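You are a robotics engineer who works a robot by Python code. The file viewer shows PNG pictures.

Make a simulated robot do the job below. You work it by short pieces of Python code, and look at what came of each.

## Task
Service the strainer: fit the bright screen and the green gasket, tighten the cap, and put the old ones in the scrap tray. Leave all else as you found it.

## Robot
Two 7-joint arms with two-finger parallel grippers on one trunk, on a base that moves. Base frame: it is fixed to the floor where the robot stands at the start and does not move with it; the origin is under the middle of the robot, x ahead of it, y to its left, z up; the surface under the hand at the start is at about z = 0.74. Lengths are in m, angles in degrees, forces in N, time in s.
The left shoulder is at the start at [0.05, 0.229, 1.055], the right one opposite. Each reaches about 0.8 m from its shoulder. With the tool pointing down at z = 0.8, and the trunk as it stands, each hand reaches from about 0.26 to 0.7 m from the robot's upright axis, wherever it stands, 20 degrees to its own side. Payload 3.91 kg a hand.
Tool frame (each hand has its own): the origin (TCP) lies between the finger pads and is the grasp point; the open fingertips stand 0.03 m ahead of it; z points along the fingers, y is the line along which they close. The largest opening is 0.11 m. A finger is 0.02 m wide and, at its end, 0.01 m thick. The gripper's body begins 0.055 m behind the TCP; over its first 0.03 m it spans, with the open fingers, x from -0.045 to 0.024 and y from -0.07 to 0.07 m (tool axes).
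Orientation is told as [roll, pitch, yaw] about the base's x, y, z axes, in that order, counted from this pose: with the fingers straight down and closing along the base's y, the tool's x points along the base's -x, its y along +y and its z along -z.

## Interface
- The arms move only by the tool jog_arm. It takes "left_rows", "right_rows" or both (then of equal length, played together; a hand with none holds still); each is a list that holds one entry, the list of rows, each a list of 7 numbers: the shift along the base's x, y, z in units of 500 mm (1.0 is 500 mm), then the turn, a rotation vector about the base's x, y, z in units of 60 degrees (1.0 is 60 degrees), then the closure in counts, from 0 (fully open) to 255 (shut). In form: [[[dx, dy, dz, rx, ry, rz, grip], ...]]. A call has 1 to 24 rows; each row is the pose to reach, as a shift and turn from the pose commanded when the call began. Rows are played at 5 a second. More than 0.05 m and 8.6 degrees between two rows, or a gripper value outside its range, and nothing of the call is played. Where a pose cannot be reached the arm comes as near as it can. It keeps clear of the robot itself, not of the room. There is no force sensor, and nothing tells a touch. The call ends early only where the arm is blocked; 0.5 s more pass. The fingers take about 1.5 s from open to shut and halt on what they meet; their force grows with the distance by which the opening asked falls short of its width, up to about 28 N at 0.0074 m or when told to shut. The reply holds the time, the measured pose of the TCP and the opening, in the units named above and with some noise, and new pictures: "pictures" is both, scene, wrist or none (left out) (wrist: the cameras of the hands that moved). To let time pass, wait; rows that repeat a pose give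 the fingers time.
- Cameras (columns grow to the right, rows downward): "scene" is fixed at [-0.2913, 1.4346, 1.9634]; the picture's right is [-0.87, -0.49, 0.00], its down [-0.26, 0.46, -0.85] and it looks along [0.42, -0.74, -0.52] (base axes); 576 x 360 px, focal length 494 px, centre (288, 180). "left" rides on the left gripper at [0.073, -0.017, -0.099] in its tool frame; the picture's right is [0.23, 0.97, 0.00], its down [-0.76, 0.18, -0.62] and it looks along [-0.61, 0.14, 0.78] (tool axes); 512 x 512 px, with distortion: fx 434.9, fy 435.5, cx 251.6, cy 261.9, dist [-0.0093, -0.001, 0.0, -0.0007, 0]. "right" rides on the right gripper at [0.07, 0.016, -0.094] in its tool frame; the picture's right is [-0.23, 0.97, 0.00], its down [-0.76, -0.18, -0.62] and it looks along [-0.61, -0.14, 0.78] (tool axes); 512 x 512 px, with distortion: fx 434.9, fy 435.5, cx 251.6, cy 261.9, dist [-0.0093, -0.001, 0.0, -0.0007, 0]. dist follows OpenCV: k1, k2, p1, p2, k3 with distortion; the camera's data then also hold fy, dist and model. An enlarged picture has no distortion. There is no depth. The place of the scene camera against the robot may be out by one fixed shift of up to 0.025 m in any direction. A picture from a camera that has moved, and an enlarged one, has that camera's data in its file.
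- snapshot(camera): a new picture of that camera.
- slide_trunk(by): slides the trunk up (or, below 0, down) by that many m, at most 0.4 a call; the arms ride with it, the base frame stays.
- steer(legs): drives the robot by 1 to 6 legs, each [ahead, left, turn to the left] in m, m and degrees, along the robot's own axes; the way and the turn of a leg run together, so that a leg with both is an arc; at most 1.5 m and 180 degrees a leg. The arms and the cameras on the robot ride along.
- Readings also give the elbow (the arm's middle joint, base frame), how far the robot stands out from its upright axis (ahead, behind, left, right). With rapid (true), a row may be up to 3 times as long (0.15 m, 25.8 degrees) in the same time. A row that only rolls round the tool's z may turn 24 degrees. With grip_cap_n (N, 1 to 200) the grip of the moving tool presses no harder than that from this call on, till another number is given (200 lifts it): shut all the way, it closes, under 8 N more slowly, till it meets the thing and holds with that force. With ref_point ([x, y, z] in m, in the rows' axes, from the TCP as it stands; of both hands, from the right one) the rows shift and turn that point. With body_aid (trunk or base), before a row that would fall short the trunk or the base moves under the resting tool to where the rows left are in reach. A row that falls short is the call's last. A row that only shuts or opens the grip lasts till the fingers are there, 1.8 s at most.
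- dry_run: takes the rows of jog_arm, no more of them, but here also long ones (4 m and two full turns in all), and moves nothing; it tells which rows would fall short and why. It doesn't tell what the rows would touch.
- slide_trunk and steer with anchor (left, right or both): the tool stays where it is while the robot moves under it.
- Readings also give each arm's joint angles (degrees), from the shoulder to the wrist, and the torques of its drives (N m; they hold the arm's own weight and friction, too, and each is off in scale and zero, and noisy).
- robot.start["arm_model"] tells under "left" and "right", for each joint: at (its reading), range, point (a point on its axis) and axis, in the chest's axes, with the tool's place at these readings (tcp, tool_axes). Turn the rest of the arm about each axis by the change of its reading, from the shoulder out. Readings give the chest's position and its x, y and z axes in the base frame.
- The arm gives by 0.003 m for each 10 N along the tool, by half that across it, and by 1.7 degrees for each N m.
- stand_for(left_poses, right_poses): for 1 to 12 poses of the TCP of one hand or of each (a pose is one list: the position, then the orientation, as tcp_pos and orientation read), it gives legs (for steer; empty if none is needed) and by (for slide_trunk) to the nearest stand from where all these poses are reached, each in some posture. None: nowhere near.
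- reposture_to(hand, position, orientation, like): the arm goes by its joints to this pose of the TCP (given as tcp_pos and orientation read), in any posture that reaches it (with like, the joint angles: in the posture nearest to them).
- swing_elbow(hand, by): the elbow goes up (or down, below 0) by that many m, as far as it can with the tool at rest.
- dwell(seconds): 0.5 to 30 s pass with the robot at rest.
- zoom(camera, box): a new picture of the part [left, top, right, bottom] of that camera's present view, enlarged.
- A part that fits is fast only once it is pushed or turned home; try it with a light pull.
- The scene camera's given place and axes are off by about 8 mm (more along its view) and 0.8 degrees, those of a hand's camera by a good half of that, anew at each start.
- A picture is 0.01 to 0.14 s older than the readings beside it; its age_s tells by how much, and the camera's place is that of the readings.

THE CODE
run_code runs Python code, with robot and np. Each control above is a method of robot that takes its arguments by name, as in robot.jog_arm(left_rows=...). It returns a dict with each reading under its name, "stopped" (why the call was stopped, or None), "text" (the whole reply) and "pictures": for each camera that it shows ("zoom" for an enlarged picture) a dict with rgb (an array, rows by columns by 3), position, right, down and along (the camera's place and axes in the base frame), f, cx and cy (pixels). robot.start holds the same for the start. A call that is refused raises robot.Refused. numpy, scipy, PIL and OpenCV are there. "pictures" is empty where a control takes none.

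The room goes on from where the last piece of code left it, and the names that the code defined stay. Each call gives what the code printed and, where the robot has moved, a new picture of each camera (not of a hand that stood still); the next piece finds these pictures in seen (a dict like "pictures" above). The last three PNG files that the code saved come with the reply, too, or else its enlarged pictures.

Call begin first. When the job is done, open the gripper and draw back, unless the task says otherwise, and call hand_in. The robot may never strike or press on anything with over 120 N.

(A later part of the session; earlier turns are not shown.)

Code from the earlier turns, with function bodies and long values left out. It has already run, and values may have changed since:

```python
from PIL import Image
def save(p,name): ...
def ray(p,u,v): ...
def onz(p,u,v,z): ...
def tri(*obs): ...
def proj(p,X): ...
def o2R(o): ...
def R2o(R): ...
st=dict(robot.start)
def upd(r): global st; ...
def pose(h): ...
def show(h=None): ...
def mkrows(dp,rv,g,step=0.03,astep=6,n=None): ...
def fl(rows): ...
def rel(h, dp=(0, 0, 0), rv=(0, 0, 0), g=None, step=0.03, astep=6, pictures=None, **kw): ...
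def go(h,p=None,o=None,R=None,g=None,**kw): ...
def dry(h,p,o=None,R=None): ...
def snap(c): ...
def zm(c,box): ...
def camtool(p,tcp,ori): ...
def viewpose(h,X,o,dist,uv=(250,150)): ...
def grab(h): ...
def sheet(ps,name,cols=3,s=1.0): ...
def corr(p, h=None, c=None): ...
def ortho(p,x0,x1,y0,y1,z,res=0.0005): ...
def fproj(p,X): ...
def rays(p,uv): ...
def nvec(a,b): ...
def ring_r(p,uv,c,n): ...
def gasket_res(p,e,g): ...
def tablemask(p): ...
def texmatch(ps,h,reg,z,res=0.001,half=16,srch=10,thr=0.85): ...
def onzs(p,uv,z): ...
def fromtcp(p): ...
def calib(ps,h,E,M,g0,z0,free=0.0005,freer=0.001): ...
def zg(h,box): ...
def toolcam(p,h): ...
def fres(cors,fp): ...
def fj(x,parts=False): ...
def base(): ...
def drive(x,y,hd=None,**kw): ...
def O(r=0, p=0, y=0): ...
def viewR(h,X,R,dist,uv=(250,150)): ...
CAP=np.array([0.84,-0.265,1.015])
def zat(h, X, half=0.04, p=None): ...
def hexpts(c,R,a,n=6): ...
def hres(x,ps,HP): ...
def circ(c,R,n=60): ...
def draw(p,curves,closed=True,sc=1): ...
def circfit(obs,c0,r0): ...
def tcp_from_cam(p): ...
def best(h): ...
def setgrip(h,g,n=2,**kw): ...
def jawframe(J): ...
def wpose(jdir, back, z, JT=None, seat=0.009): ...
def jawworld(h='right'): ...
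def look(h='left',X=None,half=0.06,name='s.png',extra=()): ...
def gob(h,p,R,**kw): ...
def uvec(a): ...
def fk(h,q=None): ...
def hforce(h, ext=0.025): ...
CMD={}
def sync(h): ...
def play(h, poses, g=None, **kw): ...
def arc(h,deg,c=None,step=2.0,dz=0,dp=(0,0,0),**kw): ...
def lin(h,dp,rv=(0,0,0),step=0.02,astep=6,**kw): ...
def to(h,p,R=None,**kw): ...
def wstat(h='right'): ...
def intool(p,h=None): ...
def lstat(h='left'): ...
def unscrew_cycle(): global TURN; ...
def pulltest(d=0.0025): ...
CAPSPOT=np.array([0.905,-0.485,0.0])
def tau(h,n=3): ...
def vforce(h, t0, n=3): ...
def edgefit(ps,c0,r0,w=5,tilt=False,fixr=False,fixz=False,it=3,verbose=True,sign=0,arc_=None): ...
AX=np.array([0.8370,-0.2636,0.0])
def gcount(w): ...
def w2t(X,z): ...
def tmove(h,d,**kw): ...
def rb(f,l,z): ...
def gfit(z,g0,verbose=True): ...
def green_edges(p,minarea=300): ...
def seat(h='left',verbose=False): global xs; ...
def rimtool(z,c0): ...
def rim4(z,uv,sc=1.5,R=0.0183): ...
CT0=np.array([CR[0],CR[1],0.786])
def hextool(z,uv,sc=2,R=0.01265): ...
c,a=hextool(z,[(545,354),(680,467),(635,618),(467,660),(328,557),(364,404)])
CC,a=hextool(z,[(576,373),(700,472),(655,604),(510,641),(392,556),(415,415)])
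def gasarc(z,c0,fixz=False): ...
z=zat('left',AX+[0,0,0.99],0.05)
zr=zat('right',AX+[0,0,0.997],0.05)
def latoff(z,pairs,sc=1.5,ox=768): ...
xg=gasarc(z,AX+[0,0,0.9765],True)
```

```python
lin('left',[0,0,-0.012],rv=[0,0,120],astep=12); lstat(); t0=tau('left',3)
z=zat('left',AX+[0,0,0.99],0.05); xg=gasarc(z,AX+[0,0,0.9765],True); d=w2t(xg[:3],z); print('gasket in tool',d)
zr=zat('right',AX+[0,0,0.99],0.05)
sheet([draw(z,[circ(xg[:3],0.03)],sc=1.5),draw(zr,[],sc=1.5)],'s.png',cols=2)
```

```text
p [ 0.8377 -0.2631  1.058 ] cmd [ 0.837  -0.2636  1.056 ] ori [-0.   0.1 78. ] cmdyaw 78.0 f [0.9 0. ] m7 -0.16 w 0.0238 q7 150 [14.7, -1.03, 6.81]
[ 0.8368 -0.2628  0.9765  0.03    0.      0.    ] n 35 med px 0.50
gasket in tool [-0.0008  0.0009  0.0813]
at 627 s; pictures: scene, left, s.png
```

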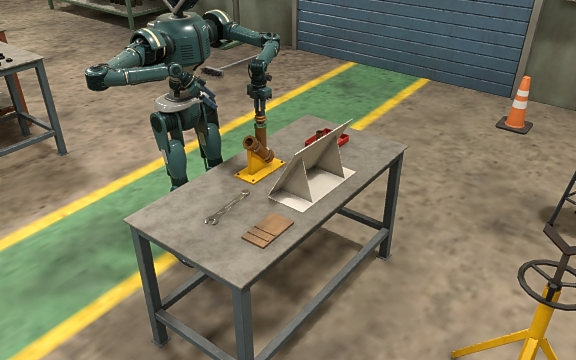

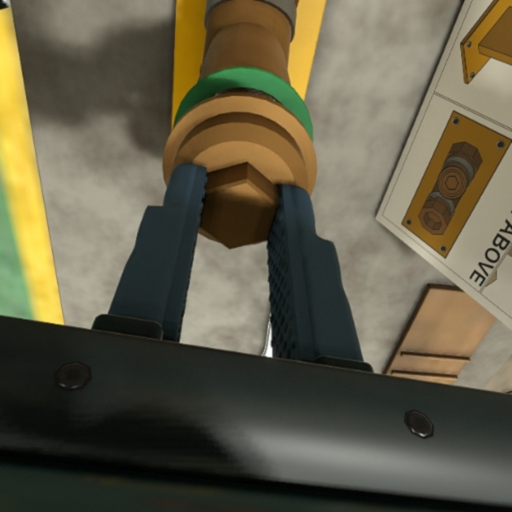

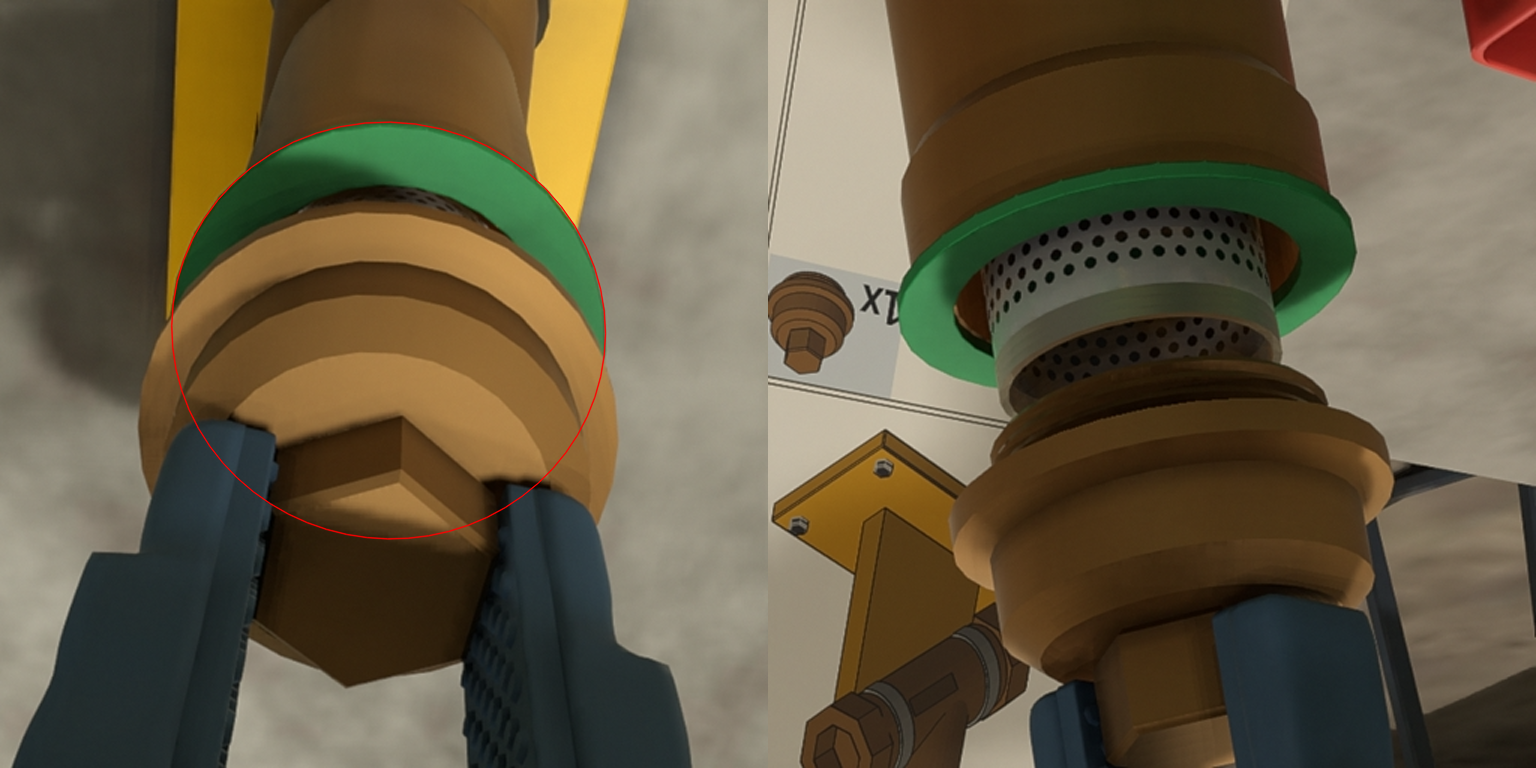

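```python
latoff(zr,[[(902,190),(1322,145)],[(899,315),(1356,240)],[(999,395),(1282,345)],[(949,520),(1393,465)]])
tmove('left',[-0.0005,0.0007,0.006],step=0.003); print(best('left')[0],vforce('left',t0,2))
for i in range(7):
    lin('left',[0,0,-0.002],step=0.001); f=vforce('left',t0,2); print(best('left')[0],CMD['left'][0][2],'down force %.1f'%f)
    if f>3: break
z=zat('left',AX+[0,0,0.99],0.05); zr=zat('right',AX+[0,0,0.985],0.045)
sheet([draw(z,[],sc=1.5),draw(zr,[],sc=1.5)],'s.png',cols=2)
```

```text
left-of-view dir -53 [[-0.98, 27.74], [-1.31, 30.29], [-1.49, 18.76], [-0.25, 28.95]]
[ 0.8357 -0.2634  1.0501] 0.08008025232312453
[ 0.836  -0.2623  1.0486] 1.048 down force 0.1
[ 0.8367 -0.2645  1.0468] 1.046 down force 1.0
[ 0.8369 -0.2638  1.0448] 1.044 down force 0.3
[ 0.8373 -0.2641  1.0423] 1.042 down force 0.4
[ 0.8377 -0.2641  1.0404] 1.04 down force 0.7
[ 0.8366 -0.264   1.0392] 1.038 down force 0.4
[ 0.836  -0.2632  1.0366] 1.036 down force 0.1
at 637 s; pictures: scene, left, s.png
```

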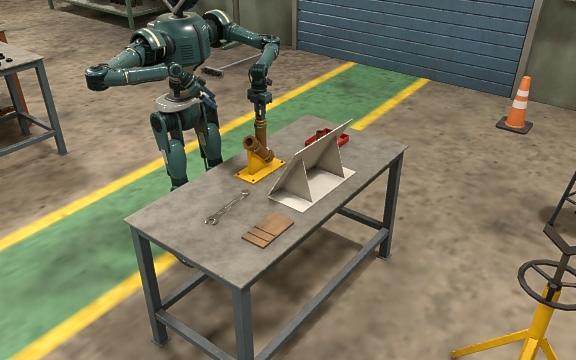

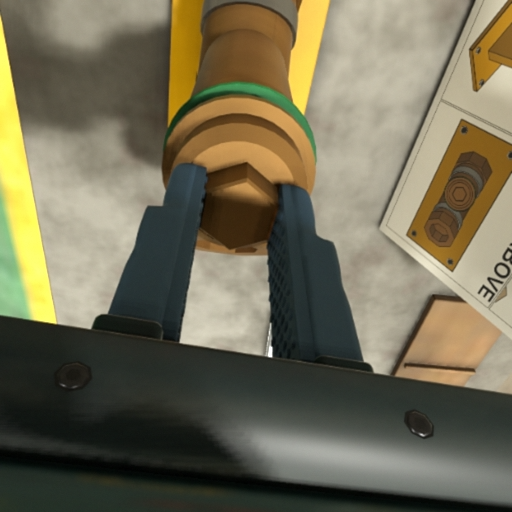

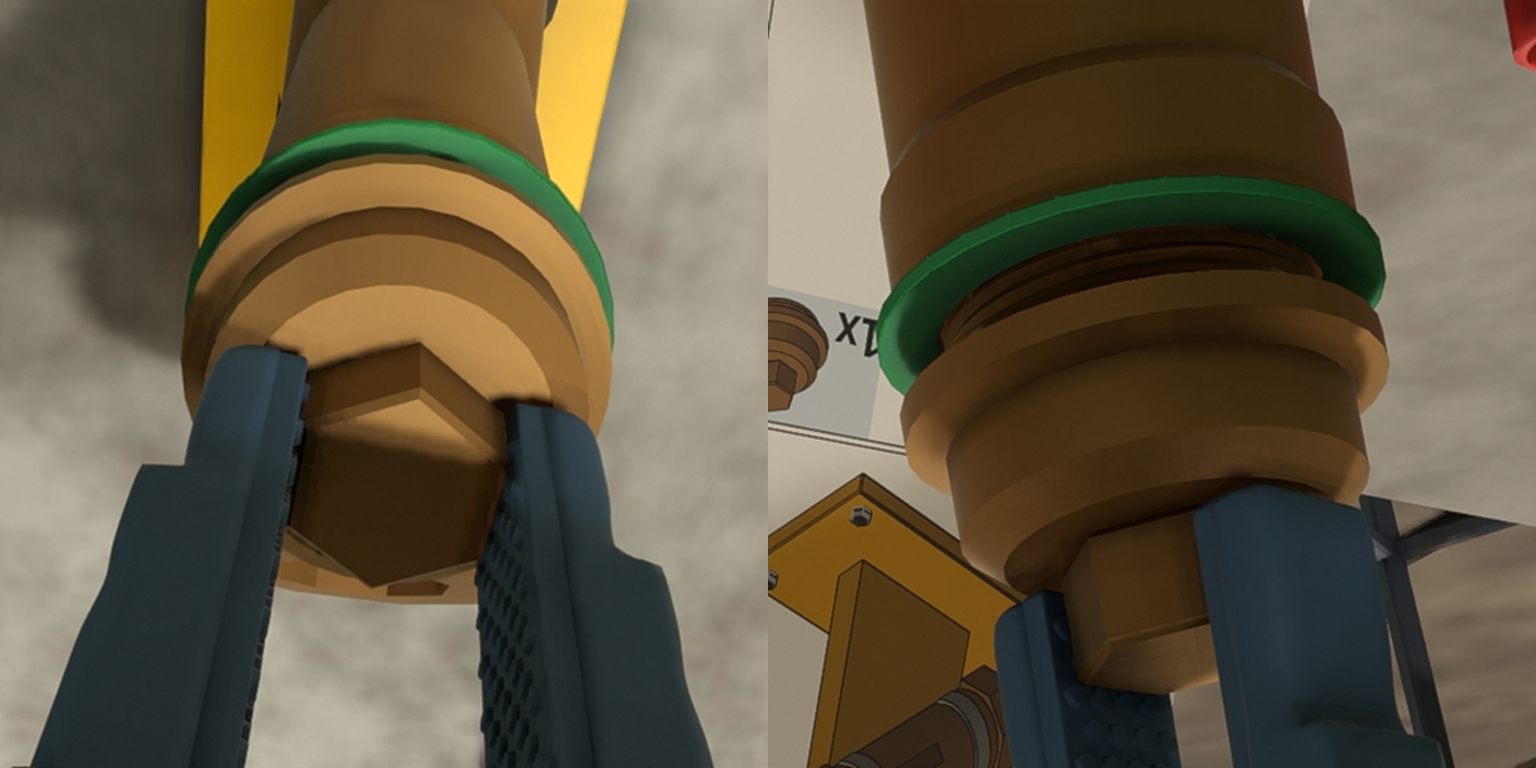

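```python
lo=latoff(zr,[[(881,205),(1346,150)],[(877,340),(1386,262)],[(901,425),(1389,355)]])
e=(lo[0,0]-lo[2,0])*0.001; lin('left',uvec(-53)*e*0.7)
for i in range(6):
    lin('left',[0,0,-0.0008]); f=vforce('left',t0,2); print(best('left')[0],CMD['left'][0][2],'down force %.1f'%f,hforce('left')[0])
    if f>3: break
z=zat('left',AX+[0,0,0.99],0.05); zr=zat('right',AX+[0,0,0.985],0.045)
sheet([draw(z,[],sc=1.5),draw(zr,[],sc=1.5)],'s.png',cols=2)
```

```text
left-of-view dir -53 [[-0.99, 27.72], [-1.26, 30.34], [-1.37, 28.95]]
[ 0.8371 -0.2624  1.0359] 1.0352000000000001 down force 1.7 [ 0.0183 -1.2654]
[ 0.837  -0.2624  1.0359] 1.0344000000000002 down force 4.1 [-0.9478 -0.5518]
at 639 s; pictures: scene, s.png
```

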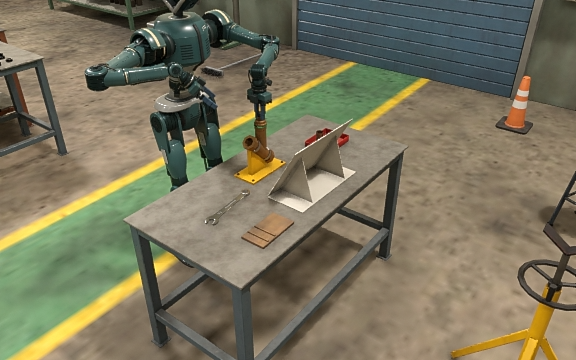

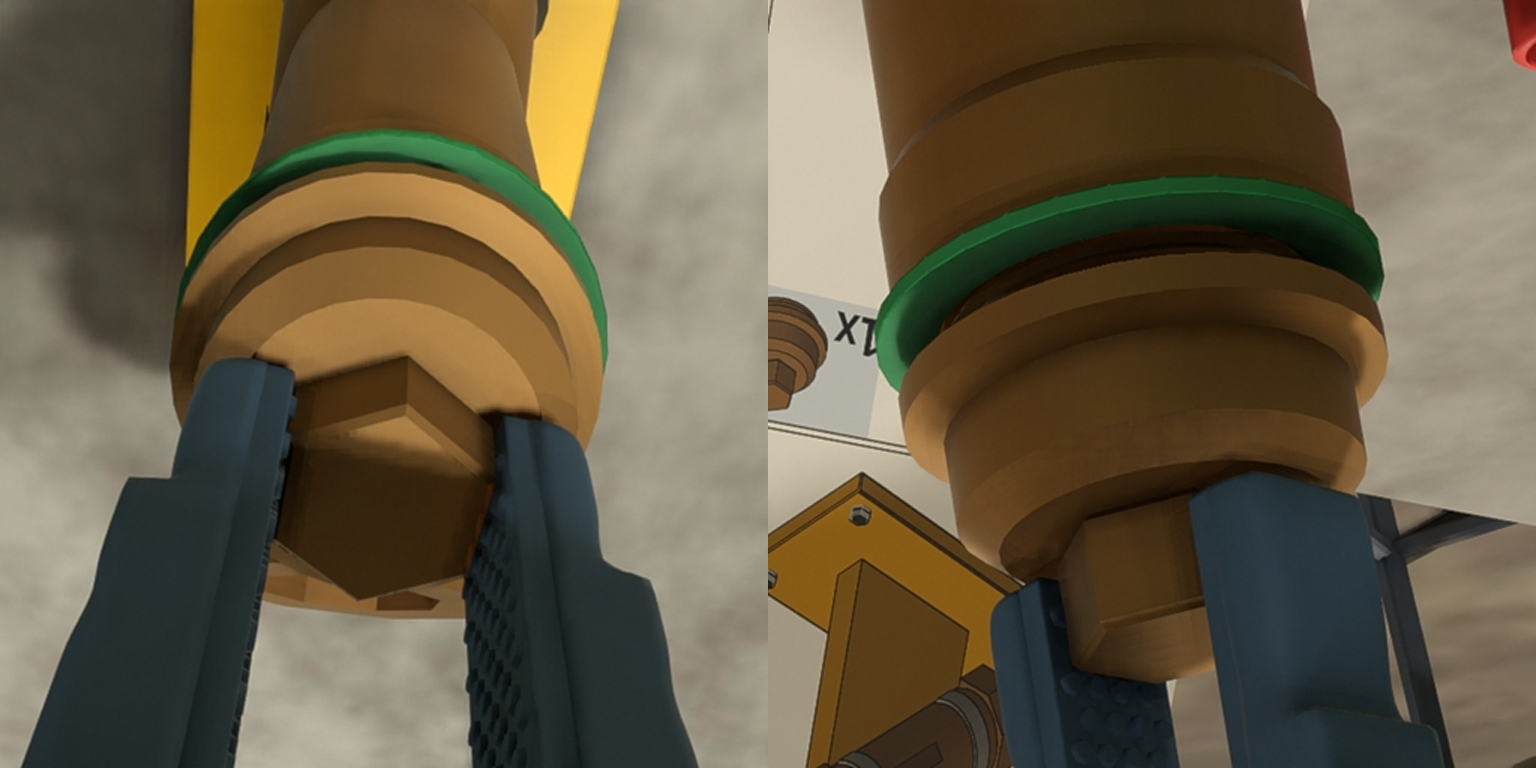

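```python
IN=0; ims=[]
for i in range(10):
    lin('left',[0,0,-0.00016],rv=[0,0,-30],astep=10); IN+=30; print(IN,end=' '); lstat()
    if i%3==0: ims.append(zat('right',AX+[0,0,0.985],0.045))
    if abs(hforce('left')[1]+0.15)>0.5: print('torque up'); break
sheet(ims,'s.png',cols=2)
```

```text
30 p [ 0.8378 -0.2628  1.0348] cmd [ 0.8366 -0.2632  1.0342] ori [ 0.  0. 48.] cmdyaw 48.0 f [-2.1 -2.5] m7 -0.18 w 0.0235 q7 120 [14.15, 1.19, 4.85]
60 p [ 0.837  -0.2625  1.0349] cmd [ 0.8366 -0.2632  1.0341] ori [-0.  -0.  18.1] cmdyaw 18.0 f [-2.5 -1.2] m7 -0.18 w 0.0235 q7 90 [15.32, 0.64, 5.59]
90 p [ 0.8376 -0.2629  1.0349] cmd [ 0.8366 -0.2632  1.0339] ori [ -0.    0.  -11.6] cmdyaw -12.0 f [-0.8 -1.1] m7 -0.28 w 0.0235 q7 60 [14.76, 0.18, 5.22]
120 p [ 0.837  -0.2628  1.0348] cmd [ 0.8366 -0.2632  1.0338] ori [ -0.    0.  -41.7] cmdyaw -42.0 f [-1.4 -0.8] m7 -0.25 w 0.0235 q7 30 [15.11, 0.22, 5.8]
150 p [ 0.838  -0.2624  1.0345] cmd [ 0.8366 -0.2632  1.0336] ori [  0.   -0.  -71.9] cmdyaw -72.0 f [-2.3 -0.9] m7 -0.21 w 0.0235 q7 0 [14.22, 0.63, 5.22]
180 p [ 0.8374 -0.2629  1.0348] cmd [ 0.8366 -0.2632  1.0334] ori [   0.1   -0.  -102. ] cmdyaw -102.0 f [-1.7 -0.9] m7 -0.19 w 0.0235 q7 -30 [15.21, 0.05, 5.85]
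210 p [ 0.8377 -0.2642  1.0349] cmd [ 0.8366 -0.2632  1.0333] ori [   0.   -0. -132.] cmdyaw -132.0 f [-1.3 -0.9] m7 -0.18 w 0.0235 q7 -60 [14.94, -0.08, 5.82]
240 p [ 0.8377 -0.2632  1.0343] cmd [ 0.8366 -0.2632  1.0331] ori [   0.     0.1 -162. ] cmdyaw -162.0 f [-1.1 -2.3] m7 -0.25 w 0.0235 q7 -90 [14.87, 0.78, 5.45]
270 p [ 0.8377 -0.2632  1.0337] cmd [ 0.8366 -0.2632  1.033 ] ori [ -0.1   0.1 168. ] cmdyaw 168.0 f [-2.  -1.3] m7 -0.16 w 0.0235 q7 -120 [14.84, 0.5, 5.44]
300 p [ 0.8377 -0.2627  1.0332] cmd [ 0.8366 -0.2632  1.0328] ori [ -0.1  -0.  138.2] cmdyaw 138.0 f [-0.1 -2.7] m7 -0.24 w 0.0235 q7 -150 [13.46, 0.15, 4.97]
at 649 s; pictures: scene, left, s.png
```

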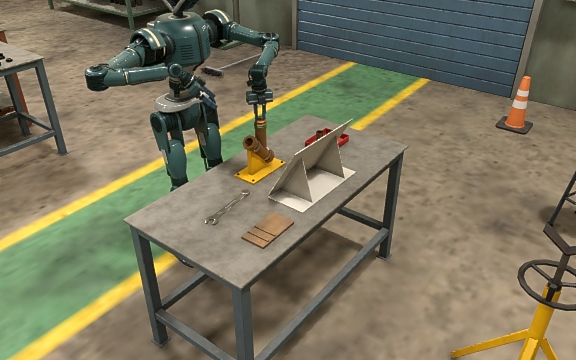

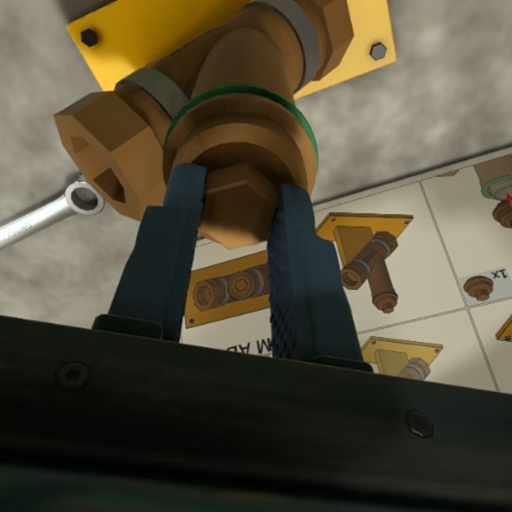

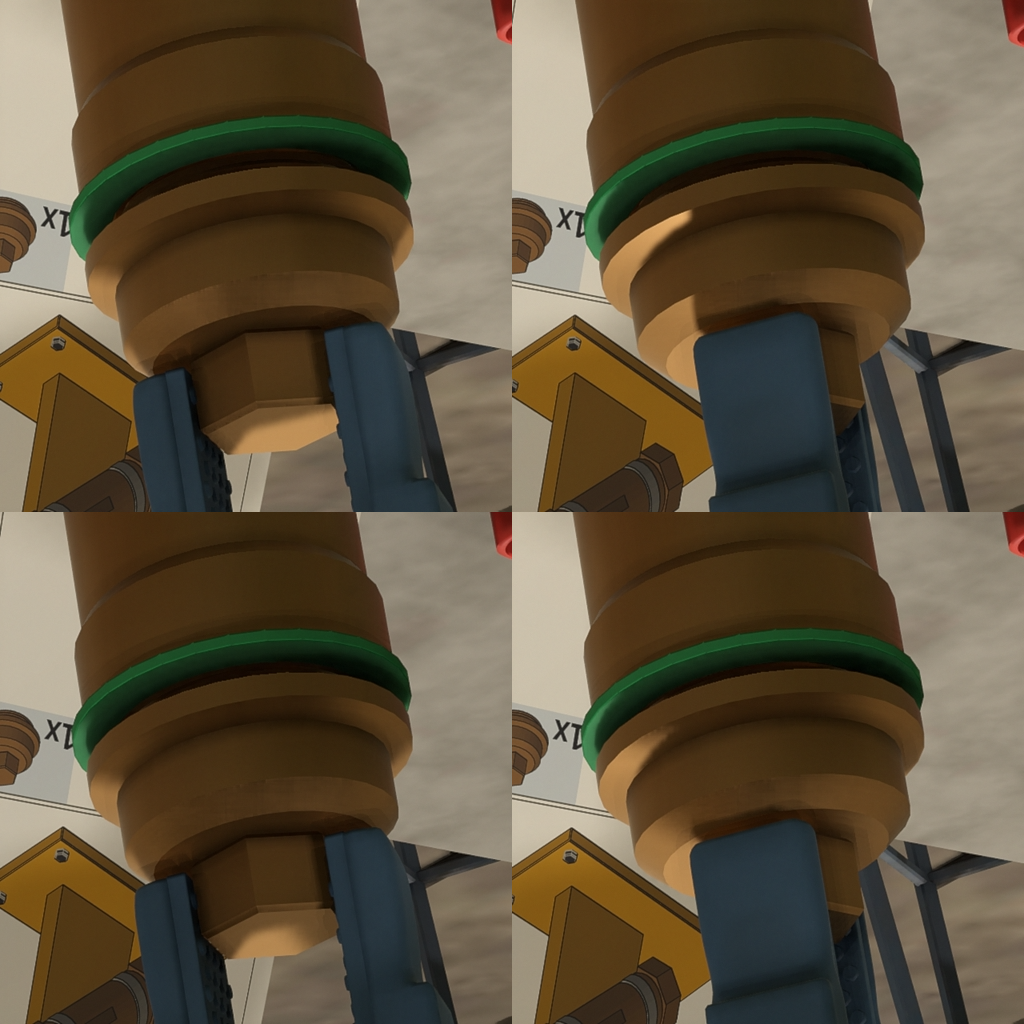

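```python
lin('left',[0.0005,0.0006,0]); free=pulltest(0.003); print('free',free)
def screw_cycle(nsteps=10):
    global IN
    setgrip('left',150,2); lin('left',[0,0,0.001])
    lin('left',[0,0,0],rv=[0,0,150],astep=15); lin('left',[0,0,-0.0005],rv=[0,0,150],astep=15); lstat()
    setgrip('left',255,2); lstat(); lin('left',[0,0,-0.0005]); ims=[]
    for i in range(nsteps):
        lin('left',[0,0,-0.00017],rv=[0,0,-30],astep=10); IN+=30; print(IN,end=' '); lstat()
        if i%3==0: ims.append(zat('right',AX+[0,0,0.985],0.045))
        if abs(hforce('left')[1]+0.15)>0.35: print('torque up'); break
    sheet(ims,'s.png',cols=2)
if not free: screw_cycle()
```

```text
pull: rose -0.0000 [16.9, 0.67, 7.4]
free False
p [ 0.8368 -0.263   1.0333] cmd [ 0.8371 -0.2626  1.0333] ori [-0.   0.2 78.1] cmdyaw 78.0 f [0.5 0.2] m7 -0.17 w 0.0454 q7 150 [14.12, -1.3, 6.48]
p [ 0.8369 -0.2631  1.0341] cmd [ 0.8371 -0.2626  1.0333] ori [-0.2  0.2 78.2] cmdyaw 78.0 f [-1.   0.5] m7 -0.13 w 0.0234 q7 150 [14.47, -0.57, 6.38]
330 p [ 0.8375 -0.2631  1.0341] cmd [ 0.8371 -0.2626  1.0326] ori [-0.2  0.1 48.1] cmdyaw 48.0 f [-2.3 -0.4] m7 -0.25 w 0.0234 q7 120 [13.41, 0.33, 4.48]
360 p [ 0.8374 -0.2633  1.0336] cmd [ 0.8371 -0.2626  1.0325] ori [-0.2  0.2 18. ] cmdyaw 18.0 f [-1.7 -0. ] m7 -0.22 w 0.0234 q7 90 [13.76, 0.47, 4.93]
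390 p [ 0.8382 -0.263   1.0337] cmd [ 0.8371 -0.2626  1.0323] ori [ -0.2   0.2 -11.9] cmdyaw -12.0 f [-1.5  0.1] m7 -0.21 w 0.0234 q7 60 [13.11, 0.31, 4.9]
420 p [ 0.8385 -0.2624  1.0335] cmd [ 0.8371 -0.2626  1.0321] ori [ -0.1   0.2 -41.8] cmdyaw -42.0 f [-1.2 -0.4] m7 -0.16 w 0.0234 q7 31 [13.83, -0.25, 4.89]
450 p [ 0.838  -0.2632  1.0333] cmd [ 0.8371 -0.2626  1.032 ] ori [ -0.1   0.2 -71.9] cmdyaw -72.0 f [-0.4 -1.6] m7 -0.17 w 0.0234 q7 0 [13.8, 0.59, 4.95]
480 p [ 0.8378 -0.2634  1.0335] cmd [ 0.8371 -0.2626  1.0318] ori [  -0.2    0.2 -101.9] cmdyaw -102.0 f [-0.5  0. ] m7 -0.22 w 0.0234 q7 -30 [13.09, 0.08, 5.14]
510 p [ 0.8376 -0.2632  1.0331] cmd [ 0.8371 -0.2626  1.0316] ori [  -0.2    0.1 -131.8] cmdyaw -132.0 f [-1.6  1.5] m7 -0.20 w 0.0234 q7 -60 [13.05, -0.86, 5.24]
540 p [ 0.8372 -0.2628  1.0329] cmd [ 0.8371 -0.2626  1.0314] ori [  -0.2    0.1 -161.9] cmdyaw -162.0 f [-1.9  0.9] m7 -0.18 w 0.0234 q7 -90 [13.35, -0.44, 5.03]
570 p [ 0.837  -0.2625  1.0333] cmd [ 0.8371 -0.2626  1.0313] ori [ -0.2   0.2 168.2] cmdyaw 168.0 f [-0.1  0.2] m7 -0.21 w 0.0234 q7 -120 [12.63, -0.84, 4.34]
600 p [ 0.8372 -0.2629  1.0319] cmd [ 0.8371 -0.2626  1.0311] ori [ -0.2   0.2 138.1] cmdyaw 138.0 f [0.  0.2] m7 -0.22 w 0.0234 q7 -150 [13.07, -0.26, 5.24]
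at 667 s; pictures: scene, s.png
```

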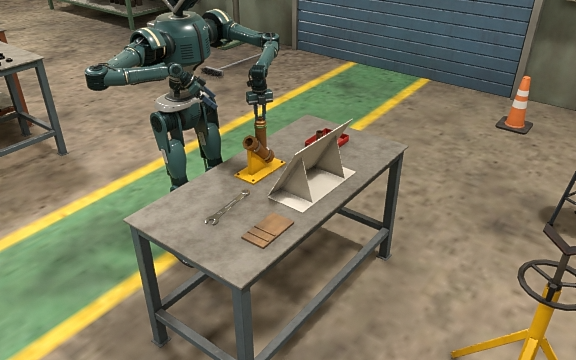

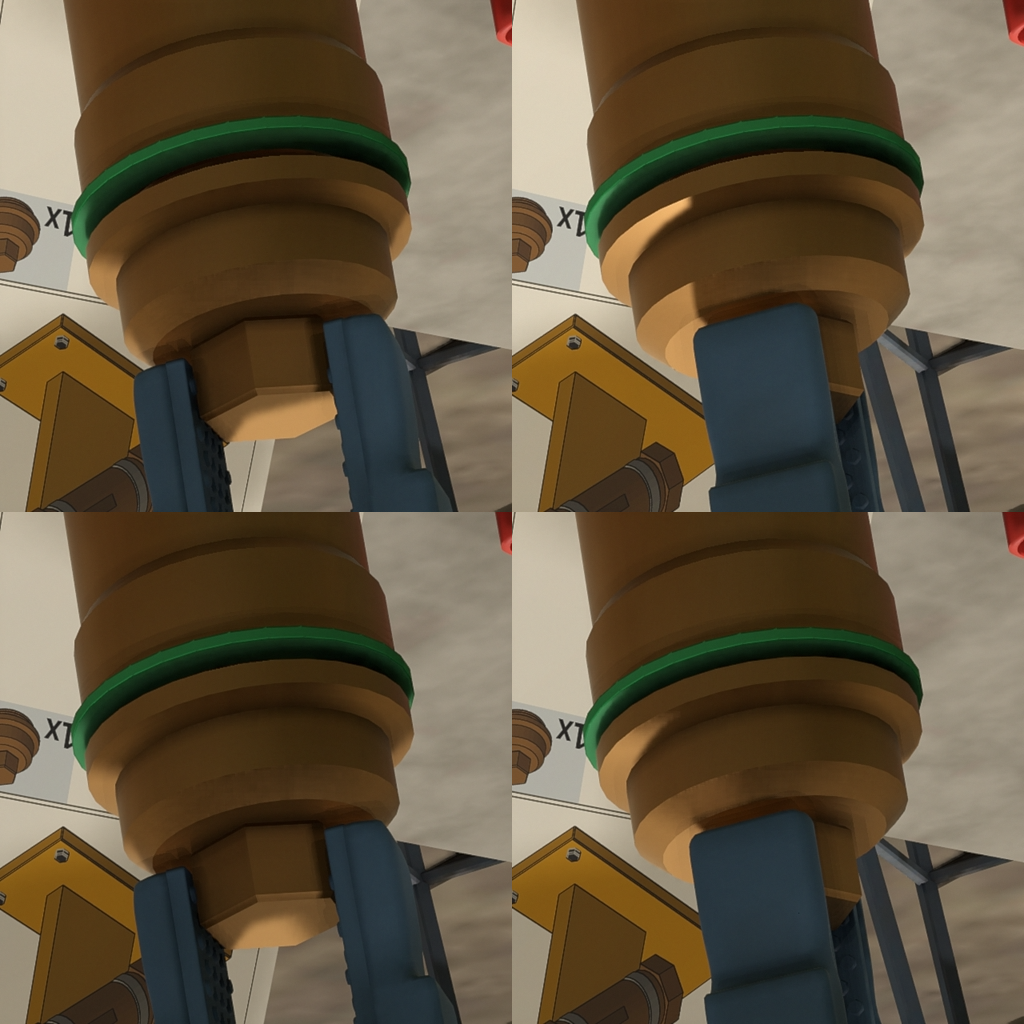

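```python
screw_cycle()
```

```text
p [ 0.8363 -0.2637  1.0303] cmd [ 0.8371 -0.2626  1.0316] ori [ 0.1  0.  78.3] cmdyaw 78.0 f [ 1.  -0.3] m7 -0.12 w 0.0455 q7 150 [14.39, -1.21, 6.56]
p [ 0.8372 -0.2625  1.0304] cmd [ 0.8371 -0.2626  1.0316] ori [-0.1  0.  78.2] cmdyaw 78.0 f [-1.5  0.4] m7 -0.18 w 0.0234 q7 150 [14.79, -1.2, 6.08]
630 p [ 0.8372 -0.2627  1.0298] cmd [ 0.8371 -0.2626  1.0309] ori [-0.1  0.1 48. ] cmdyaw 48.0 f [-0.8 -0.5] m7 -0.26 w 0.0234 q7 120 [15.14, -0.41, 5.95]
660 p [ 0.8379 -0.2629  1.0301] cmd [ 0.8371 -0.2626  1.0308] ori [-0.   0.1 17.8] cmdyaw 18.0 f [0.1 0.7] m7 -0.23 w 0.0234 q7 90 [13.79, -0.26, 5.51]
690 p [ 0.8381 -0.2637  1.0306] cmd [ 0.8371 -0.2626  1.0306] ori [ -0.1   0.1 -12.1] cmdyaw -12.0 f [ 0. -0.] m7 -0.10 w 0.0234 q7 60 [13.96, -1.24, 5.56]
720 p [ 0.838  -0.2634  1.0305] cmd [ 0.8371 -0.2626  1.0304] ori [ -0.1   0.1 -42.1] cmdyaw -42.0 f [-0.   2.1] m7 -0.29 w 0.0234 q7 30 [14.42, -1.22, 7.4]
750 p [ 0.8384 -0.2633  1.0298] cmd [ 0.8371 -0.2626  1.0303] ori [ -0.1  -0.  -72. ] cmdyaw -72.0 f [-0.3  1.7] m7 -0.31 w 0.0234 q7 0 [14.31, -1.2, 6.79]
780 p [ 0.8383 -0.2638  1.0296] cmd [ 0.8371 -0.2626  1.0301] ori [  -0.1    0.1 -102.1] cmdyaw -102.0 f [-0.5  1.7] m7 -0.21 w 0.0234 q7 -30 [14.73, -1.2, 6.14]
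810 p [ 0.8378 -0.2639  1.0292] cmd [ 0.8371 -0.2626  1.0299] ori [  -0.1    0.  -132.1] cmdyaw -132.0 f [-0.5  2.1] m7 -0.29 w 0.0234 q7 -60 [14.96, -0.75, 6.6]
840 p [ 0.8378 -0.2629  1.0291] cmd [ 0.8371 -0.2626  1.0297] ori [  -0.1    0.  -161.9] cmdyaw -162.0 f [-0.7  1.9] m7 -0.25 w 0.0234 q7 -90 [15.82, -1.88, 7.75]
870 p [ 0.8373 -0.2633  1.0292] cmd [ 0.8371 -0.2626  1.0296] ori [ -0.1   0.1 168. ] cmdyaw 168.0 f [-0.1  2.4] m7 -0.14 w 0.0234 q7 -120 [15.07, -1.0, 7.09]
900 p [ 0.8363 -0.2629  1.0281] cmd [ 0.8371 -0.2626  1.0294] ori [ -0.1   0.  137.9] cmdyaw 138.0 f [-0.7  0.1] m7 -0.22 w 0.0234 q7 -150 [14.89, -1.11, 6.02]
at 684 s; pictures: scene, left, s.png
```

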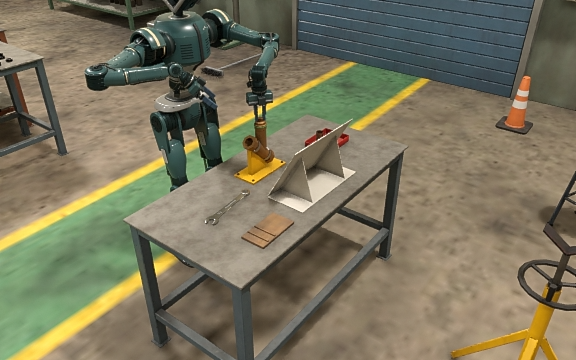

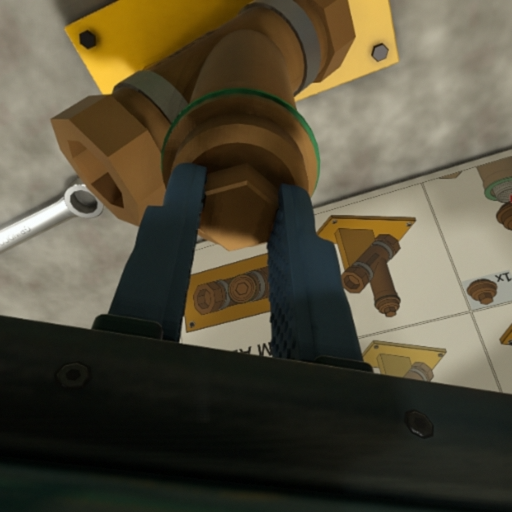

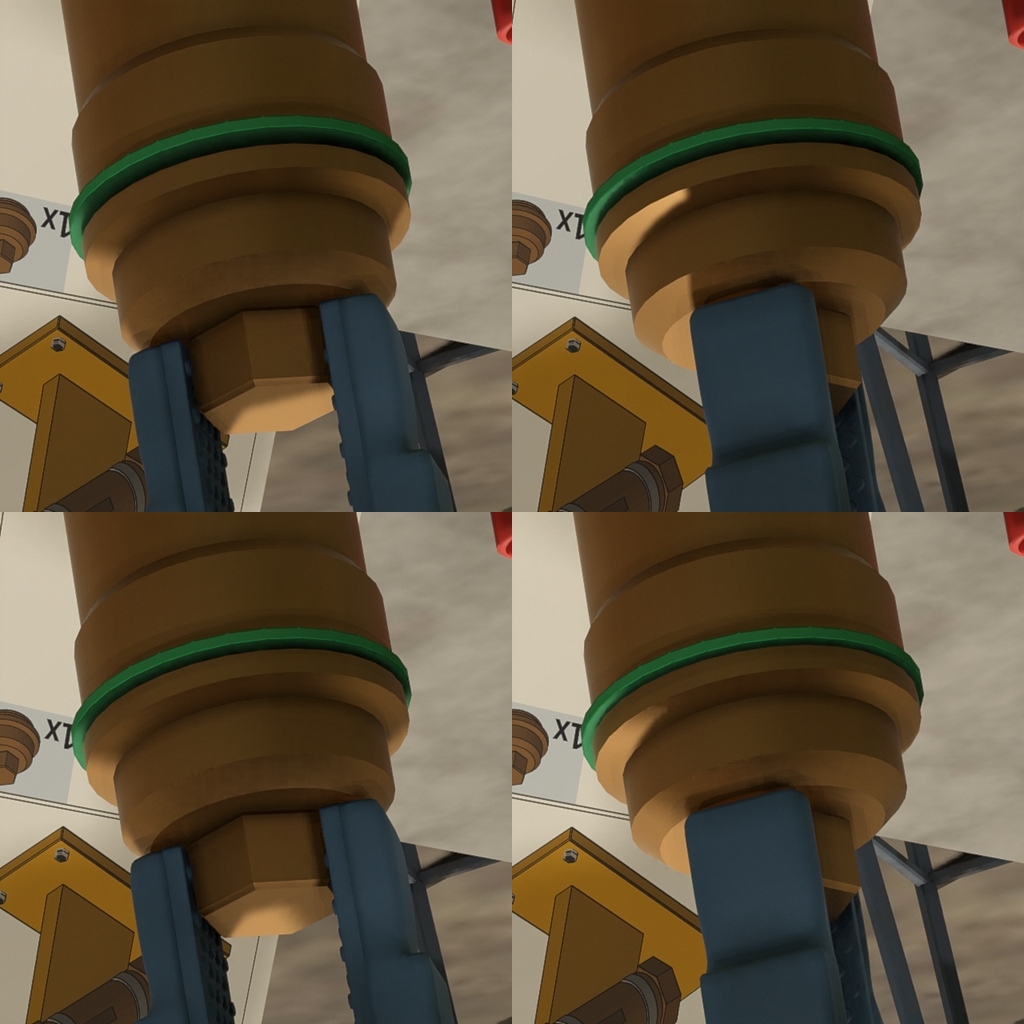

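```python
setgrip('left',150,2); lin('left',[0,0,0.0015])
lin('left',[0,0,0],rv=[0,0,150],astep=15); lin('left',[0,0,-0.0005],rv=[0,0,150],astep=15); lstat()
setgrip('left',255,2); lstat(); lin('left',[0,0,-0.0005]); ims=[]
for i in range(28):
    lin('left',[0,0,-0.00005],rv=[0,0,-10],astep=5); IN+=10
    m=hforce('left')[1]; print(IN,'yaw %.1f cmd %.1f m7 %.2f w %.4f'%(st['left_orientation'][2],R2o(CMD['left'][1])[2],m,st['left_width']))
    if abs(m+0.15)>0.7 or st['left_width']>0.0247: print('torque up'); break
sheet([zat('right',AX+[0,0,0.985],0.045),zat('left',AX+[0,0,0.995],0.045)],'s.png',cols=2,s=1.5)
```

```text
p [ 0.8355 -0.2614  1.0299] cmd [ 0.8371 -0.2626  1.0304] ori [-0.2 -0.1 78.2] cmdyaw 78.0 f [ 0.2 -0.3] m7 -0.16 w 0.0455 q7 150 [14.06, -1.19, 6.33]
p [ 0.8378 -0.2627  1.03  ] cmd [ 0.8371 -0.2626  1.0304] ori [-0.3 -0.1 78.1] cmdyaw 78.0 f [-1.7  1.1] m7 -0.14 w 0.0237 q7 150 [14.37, -0.46, 6.42]
910 yaw 68.0 cmd 68.0 m7 -0.24 w 0.0237
920 yaw 58.0 cmd 58.0 m7 -0.23 w 0.0237
930 yaw 48.1 cmd 48.0 m7 -0.23 w 0.0237
940 yaw 38.0 cmd 38.0 m7 -0.23 w 0.0237
950 yaw 28.0 cmd 28.0 m7 -0.24 w 0.0237
960 yaw 18.1 cmd 18.0 m7 -0.20 w 0.0237
970 yaw 7.8 cmd 8.0 m7 -0.19 w 0.0237
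980 yaw -2.1 cmd -2.0 m7 -0.22 w 0.0237
990 yaw -11.8 cmd -12.0 m7 -0.24 w 0.0237
1000 yaw -21.8 cmd -22.0 m7 -0.21 w 0.0237
1010 yaw -31.9 cmd -32.0 m7 -0.23 w 0.0237
1020 yaw -41.5 cmd -42.0 m7 -0.26 w 0.0237
1030 yaw -51.5 cmd -52.0 m7 -0.39 w 0.0237
1040 yaw -61.2 cmd -62.0 m7 -0.39 w 0.0237
1050 yaw -70.7 cmd -72.0 m7 -0.61 w 0.0237
1060 yaw -81.2 cmd -82.0 m7 -0.53 w 0.0250
torque up
at 704 s; pictures: scene, left, s.png
```

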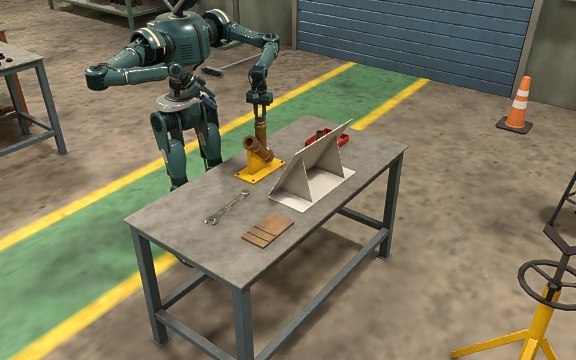

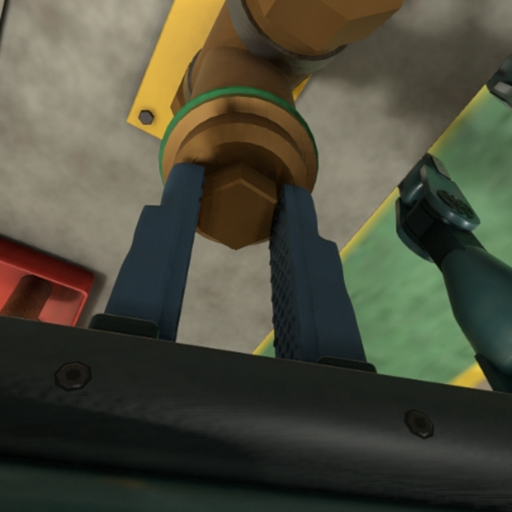

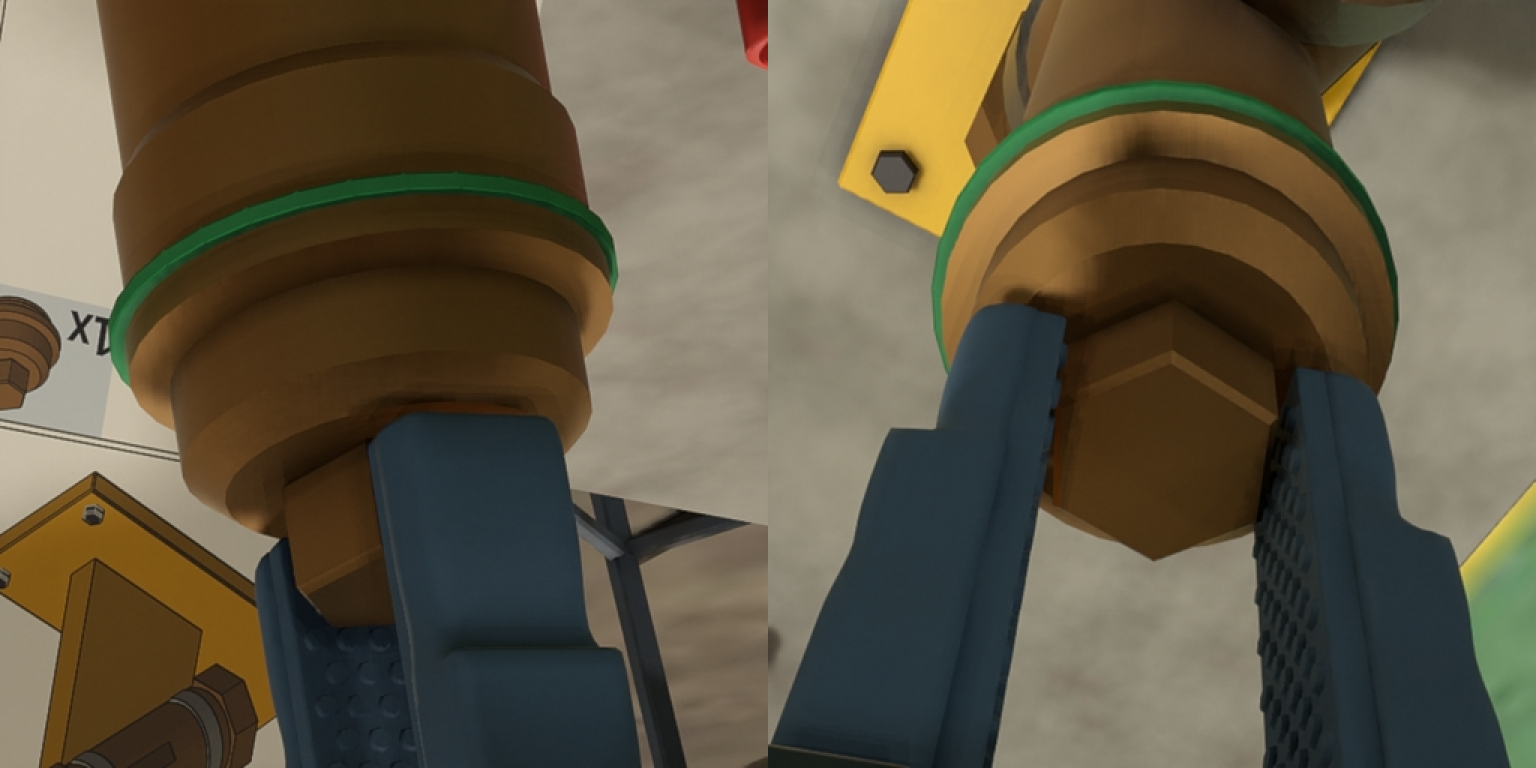

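```python
lin('left',[0,0,0],rv=[0,0,6]); setgrip('left',140,2); lin('left',[0,0,0.06],step=0.012)
lin('left',[0,0,0],rv=[0,0,171.6-360-R2o(CMD['left'][1])[2]],astep=12,g=0)
R=O(0,10,-10); p=viewR('left',CAP,R,0.21,(245,160)); to('left',p,R); sync('left')
z=zat('left',CAP-[0,0,0.008],0.036)
Image.fromarray(draw(z,[hexpts([AX[0],AX[1],1.0123],0.0127,-74)],sc=2)).save('s.png')
```

```text
at 710 s; pictures: scene, left, s.png
```

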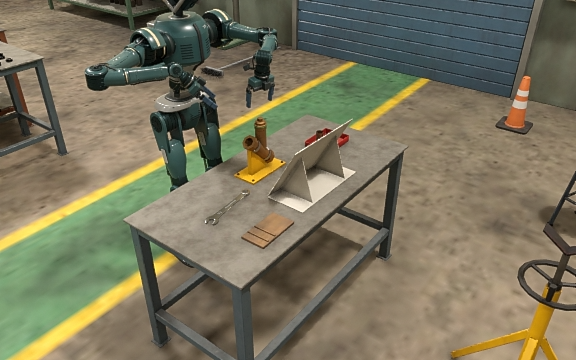

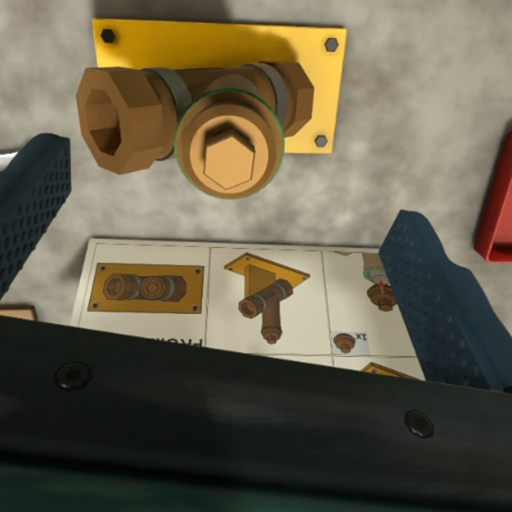

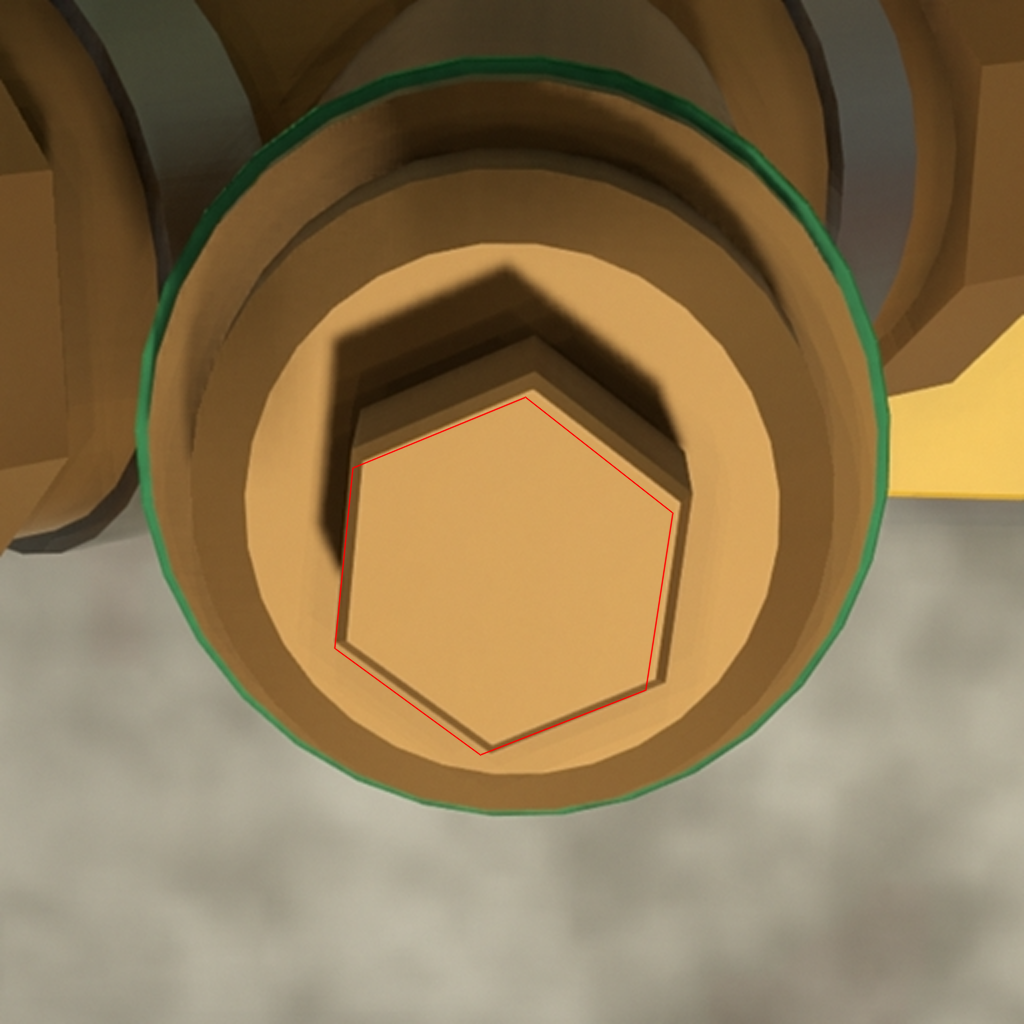

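```python
uv=(np.array([(533,389),(680,503),(655,679),(491,745),(347,640),(362,460)])+0.5)/2-0.5
P=onzs(z,uv,1.0124); print(P.mean(0)); HEXA=np.degrees(np.angle(np.sum(((P-P.mean(0))@[1,1j,0])**6)))/6%60; print(HEXA)
to('left',[0.93,-0.40,1.22],O(0,0,0),step=0.035)
sync('right'); to('right',[0.90,0.02,1.12],o2R([0,0,170]),step=0.035,g=130)
upd(robot.slide_trunk(by=-0.1)); sync('right'); sync('left')
to('right',[0.792,0.06,0.99],step=0.03)
lin('right',[0,0,0],rv=[0,0,-130],astep=15); lin('right',[0,0,0],rv=[0,0,-131.4],astep=15); sync('right'); show('right')
to('right',[0.792,0.052,0.90],o2R([0,0,-91.6]),step=0.03); sync('right')
q=corr(grab('right')); z=zat('right',[0.789,-0.05,0.755],0.03,q)
sheet([draw(q,[np.linspace([0.7891,-0.0503,0.750],[0.7941,0.147,0.750],30)[:22]],closed=False),draw(z,[circ([0.7891,-0.0503,0.7555],0.0137)])],'s.png',cols=2,s=1.5)
```

```text
[ 0.8376 -0.2643  1.0124]
46.51273073525912
right [0.791  0.06   0.9905] [0.0, 0.2, -91.2] w 0.054 q [82.8, 36.1, -76.4, 56.6, -100.2, 94.7, 102.3] el [1.0898, 0.0964, 1.1589]
at 724 s; pictures: scene, right, left, s.png
```

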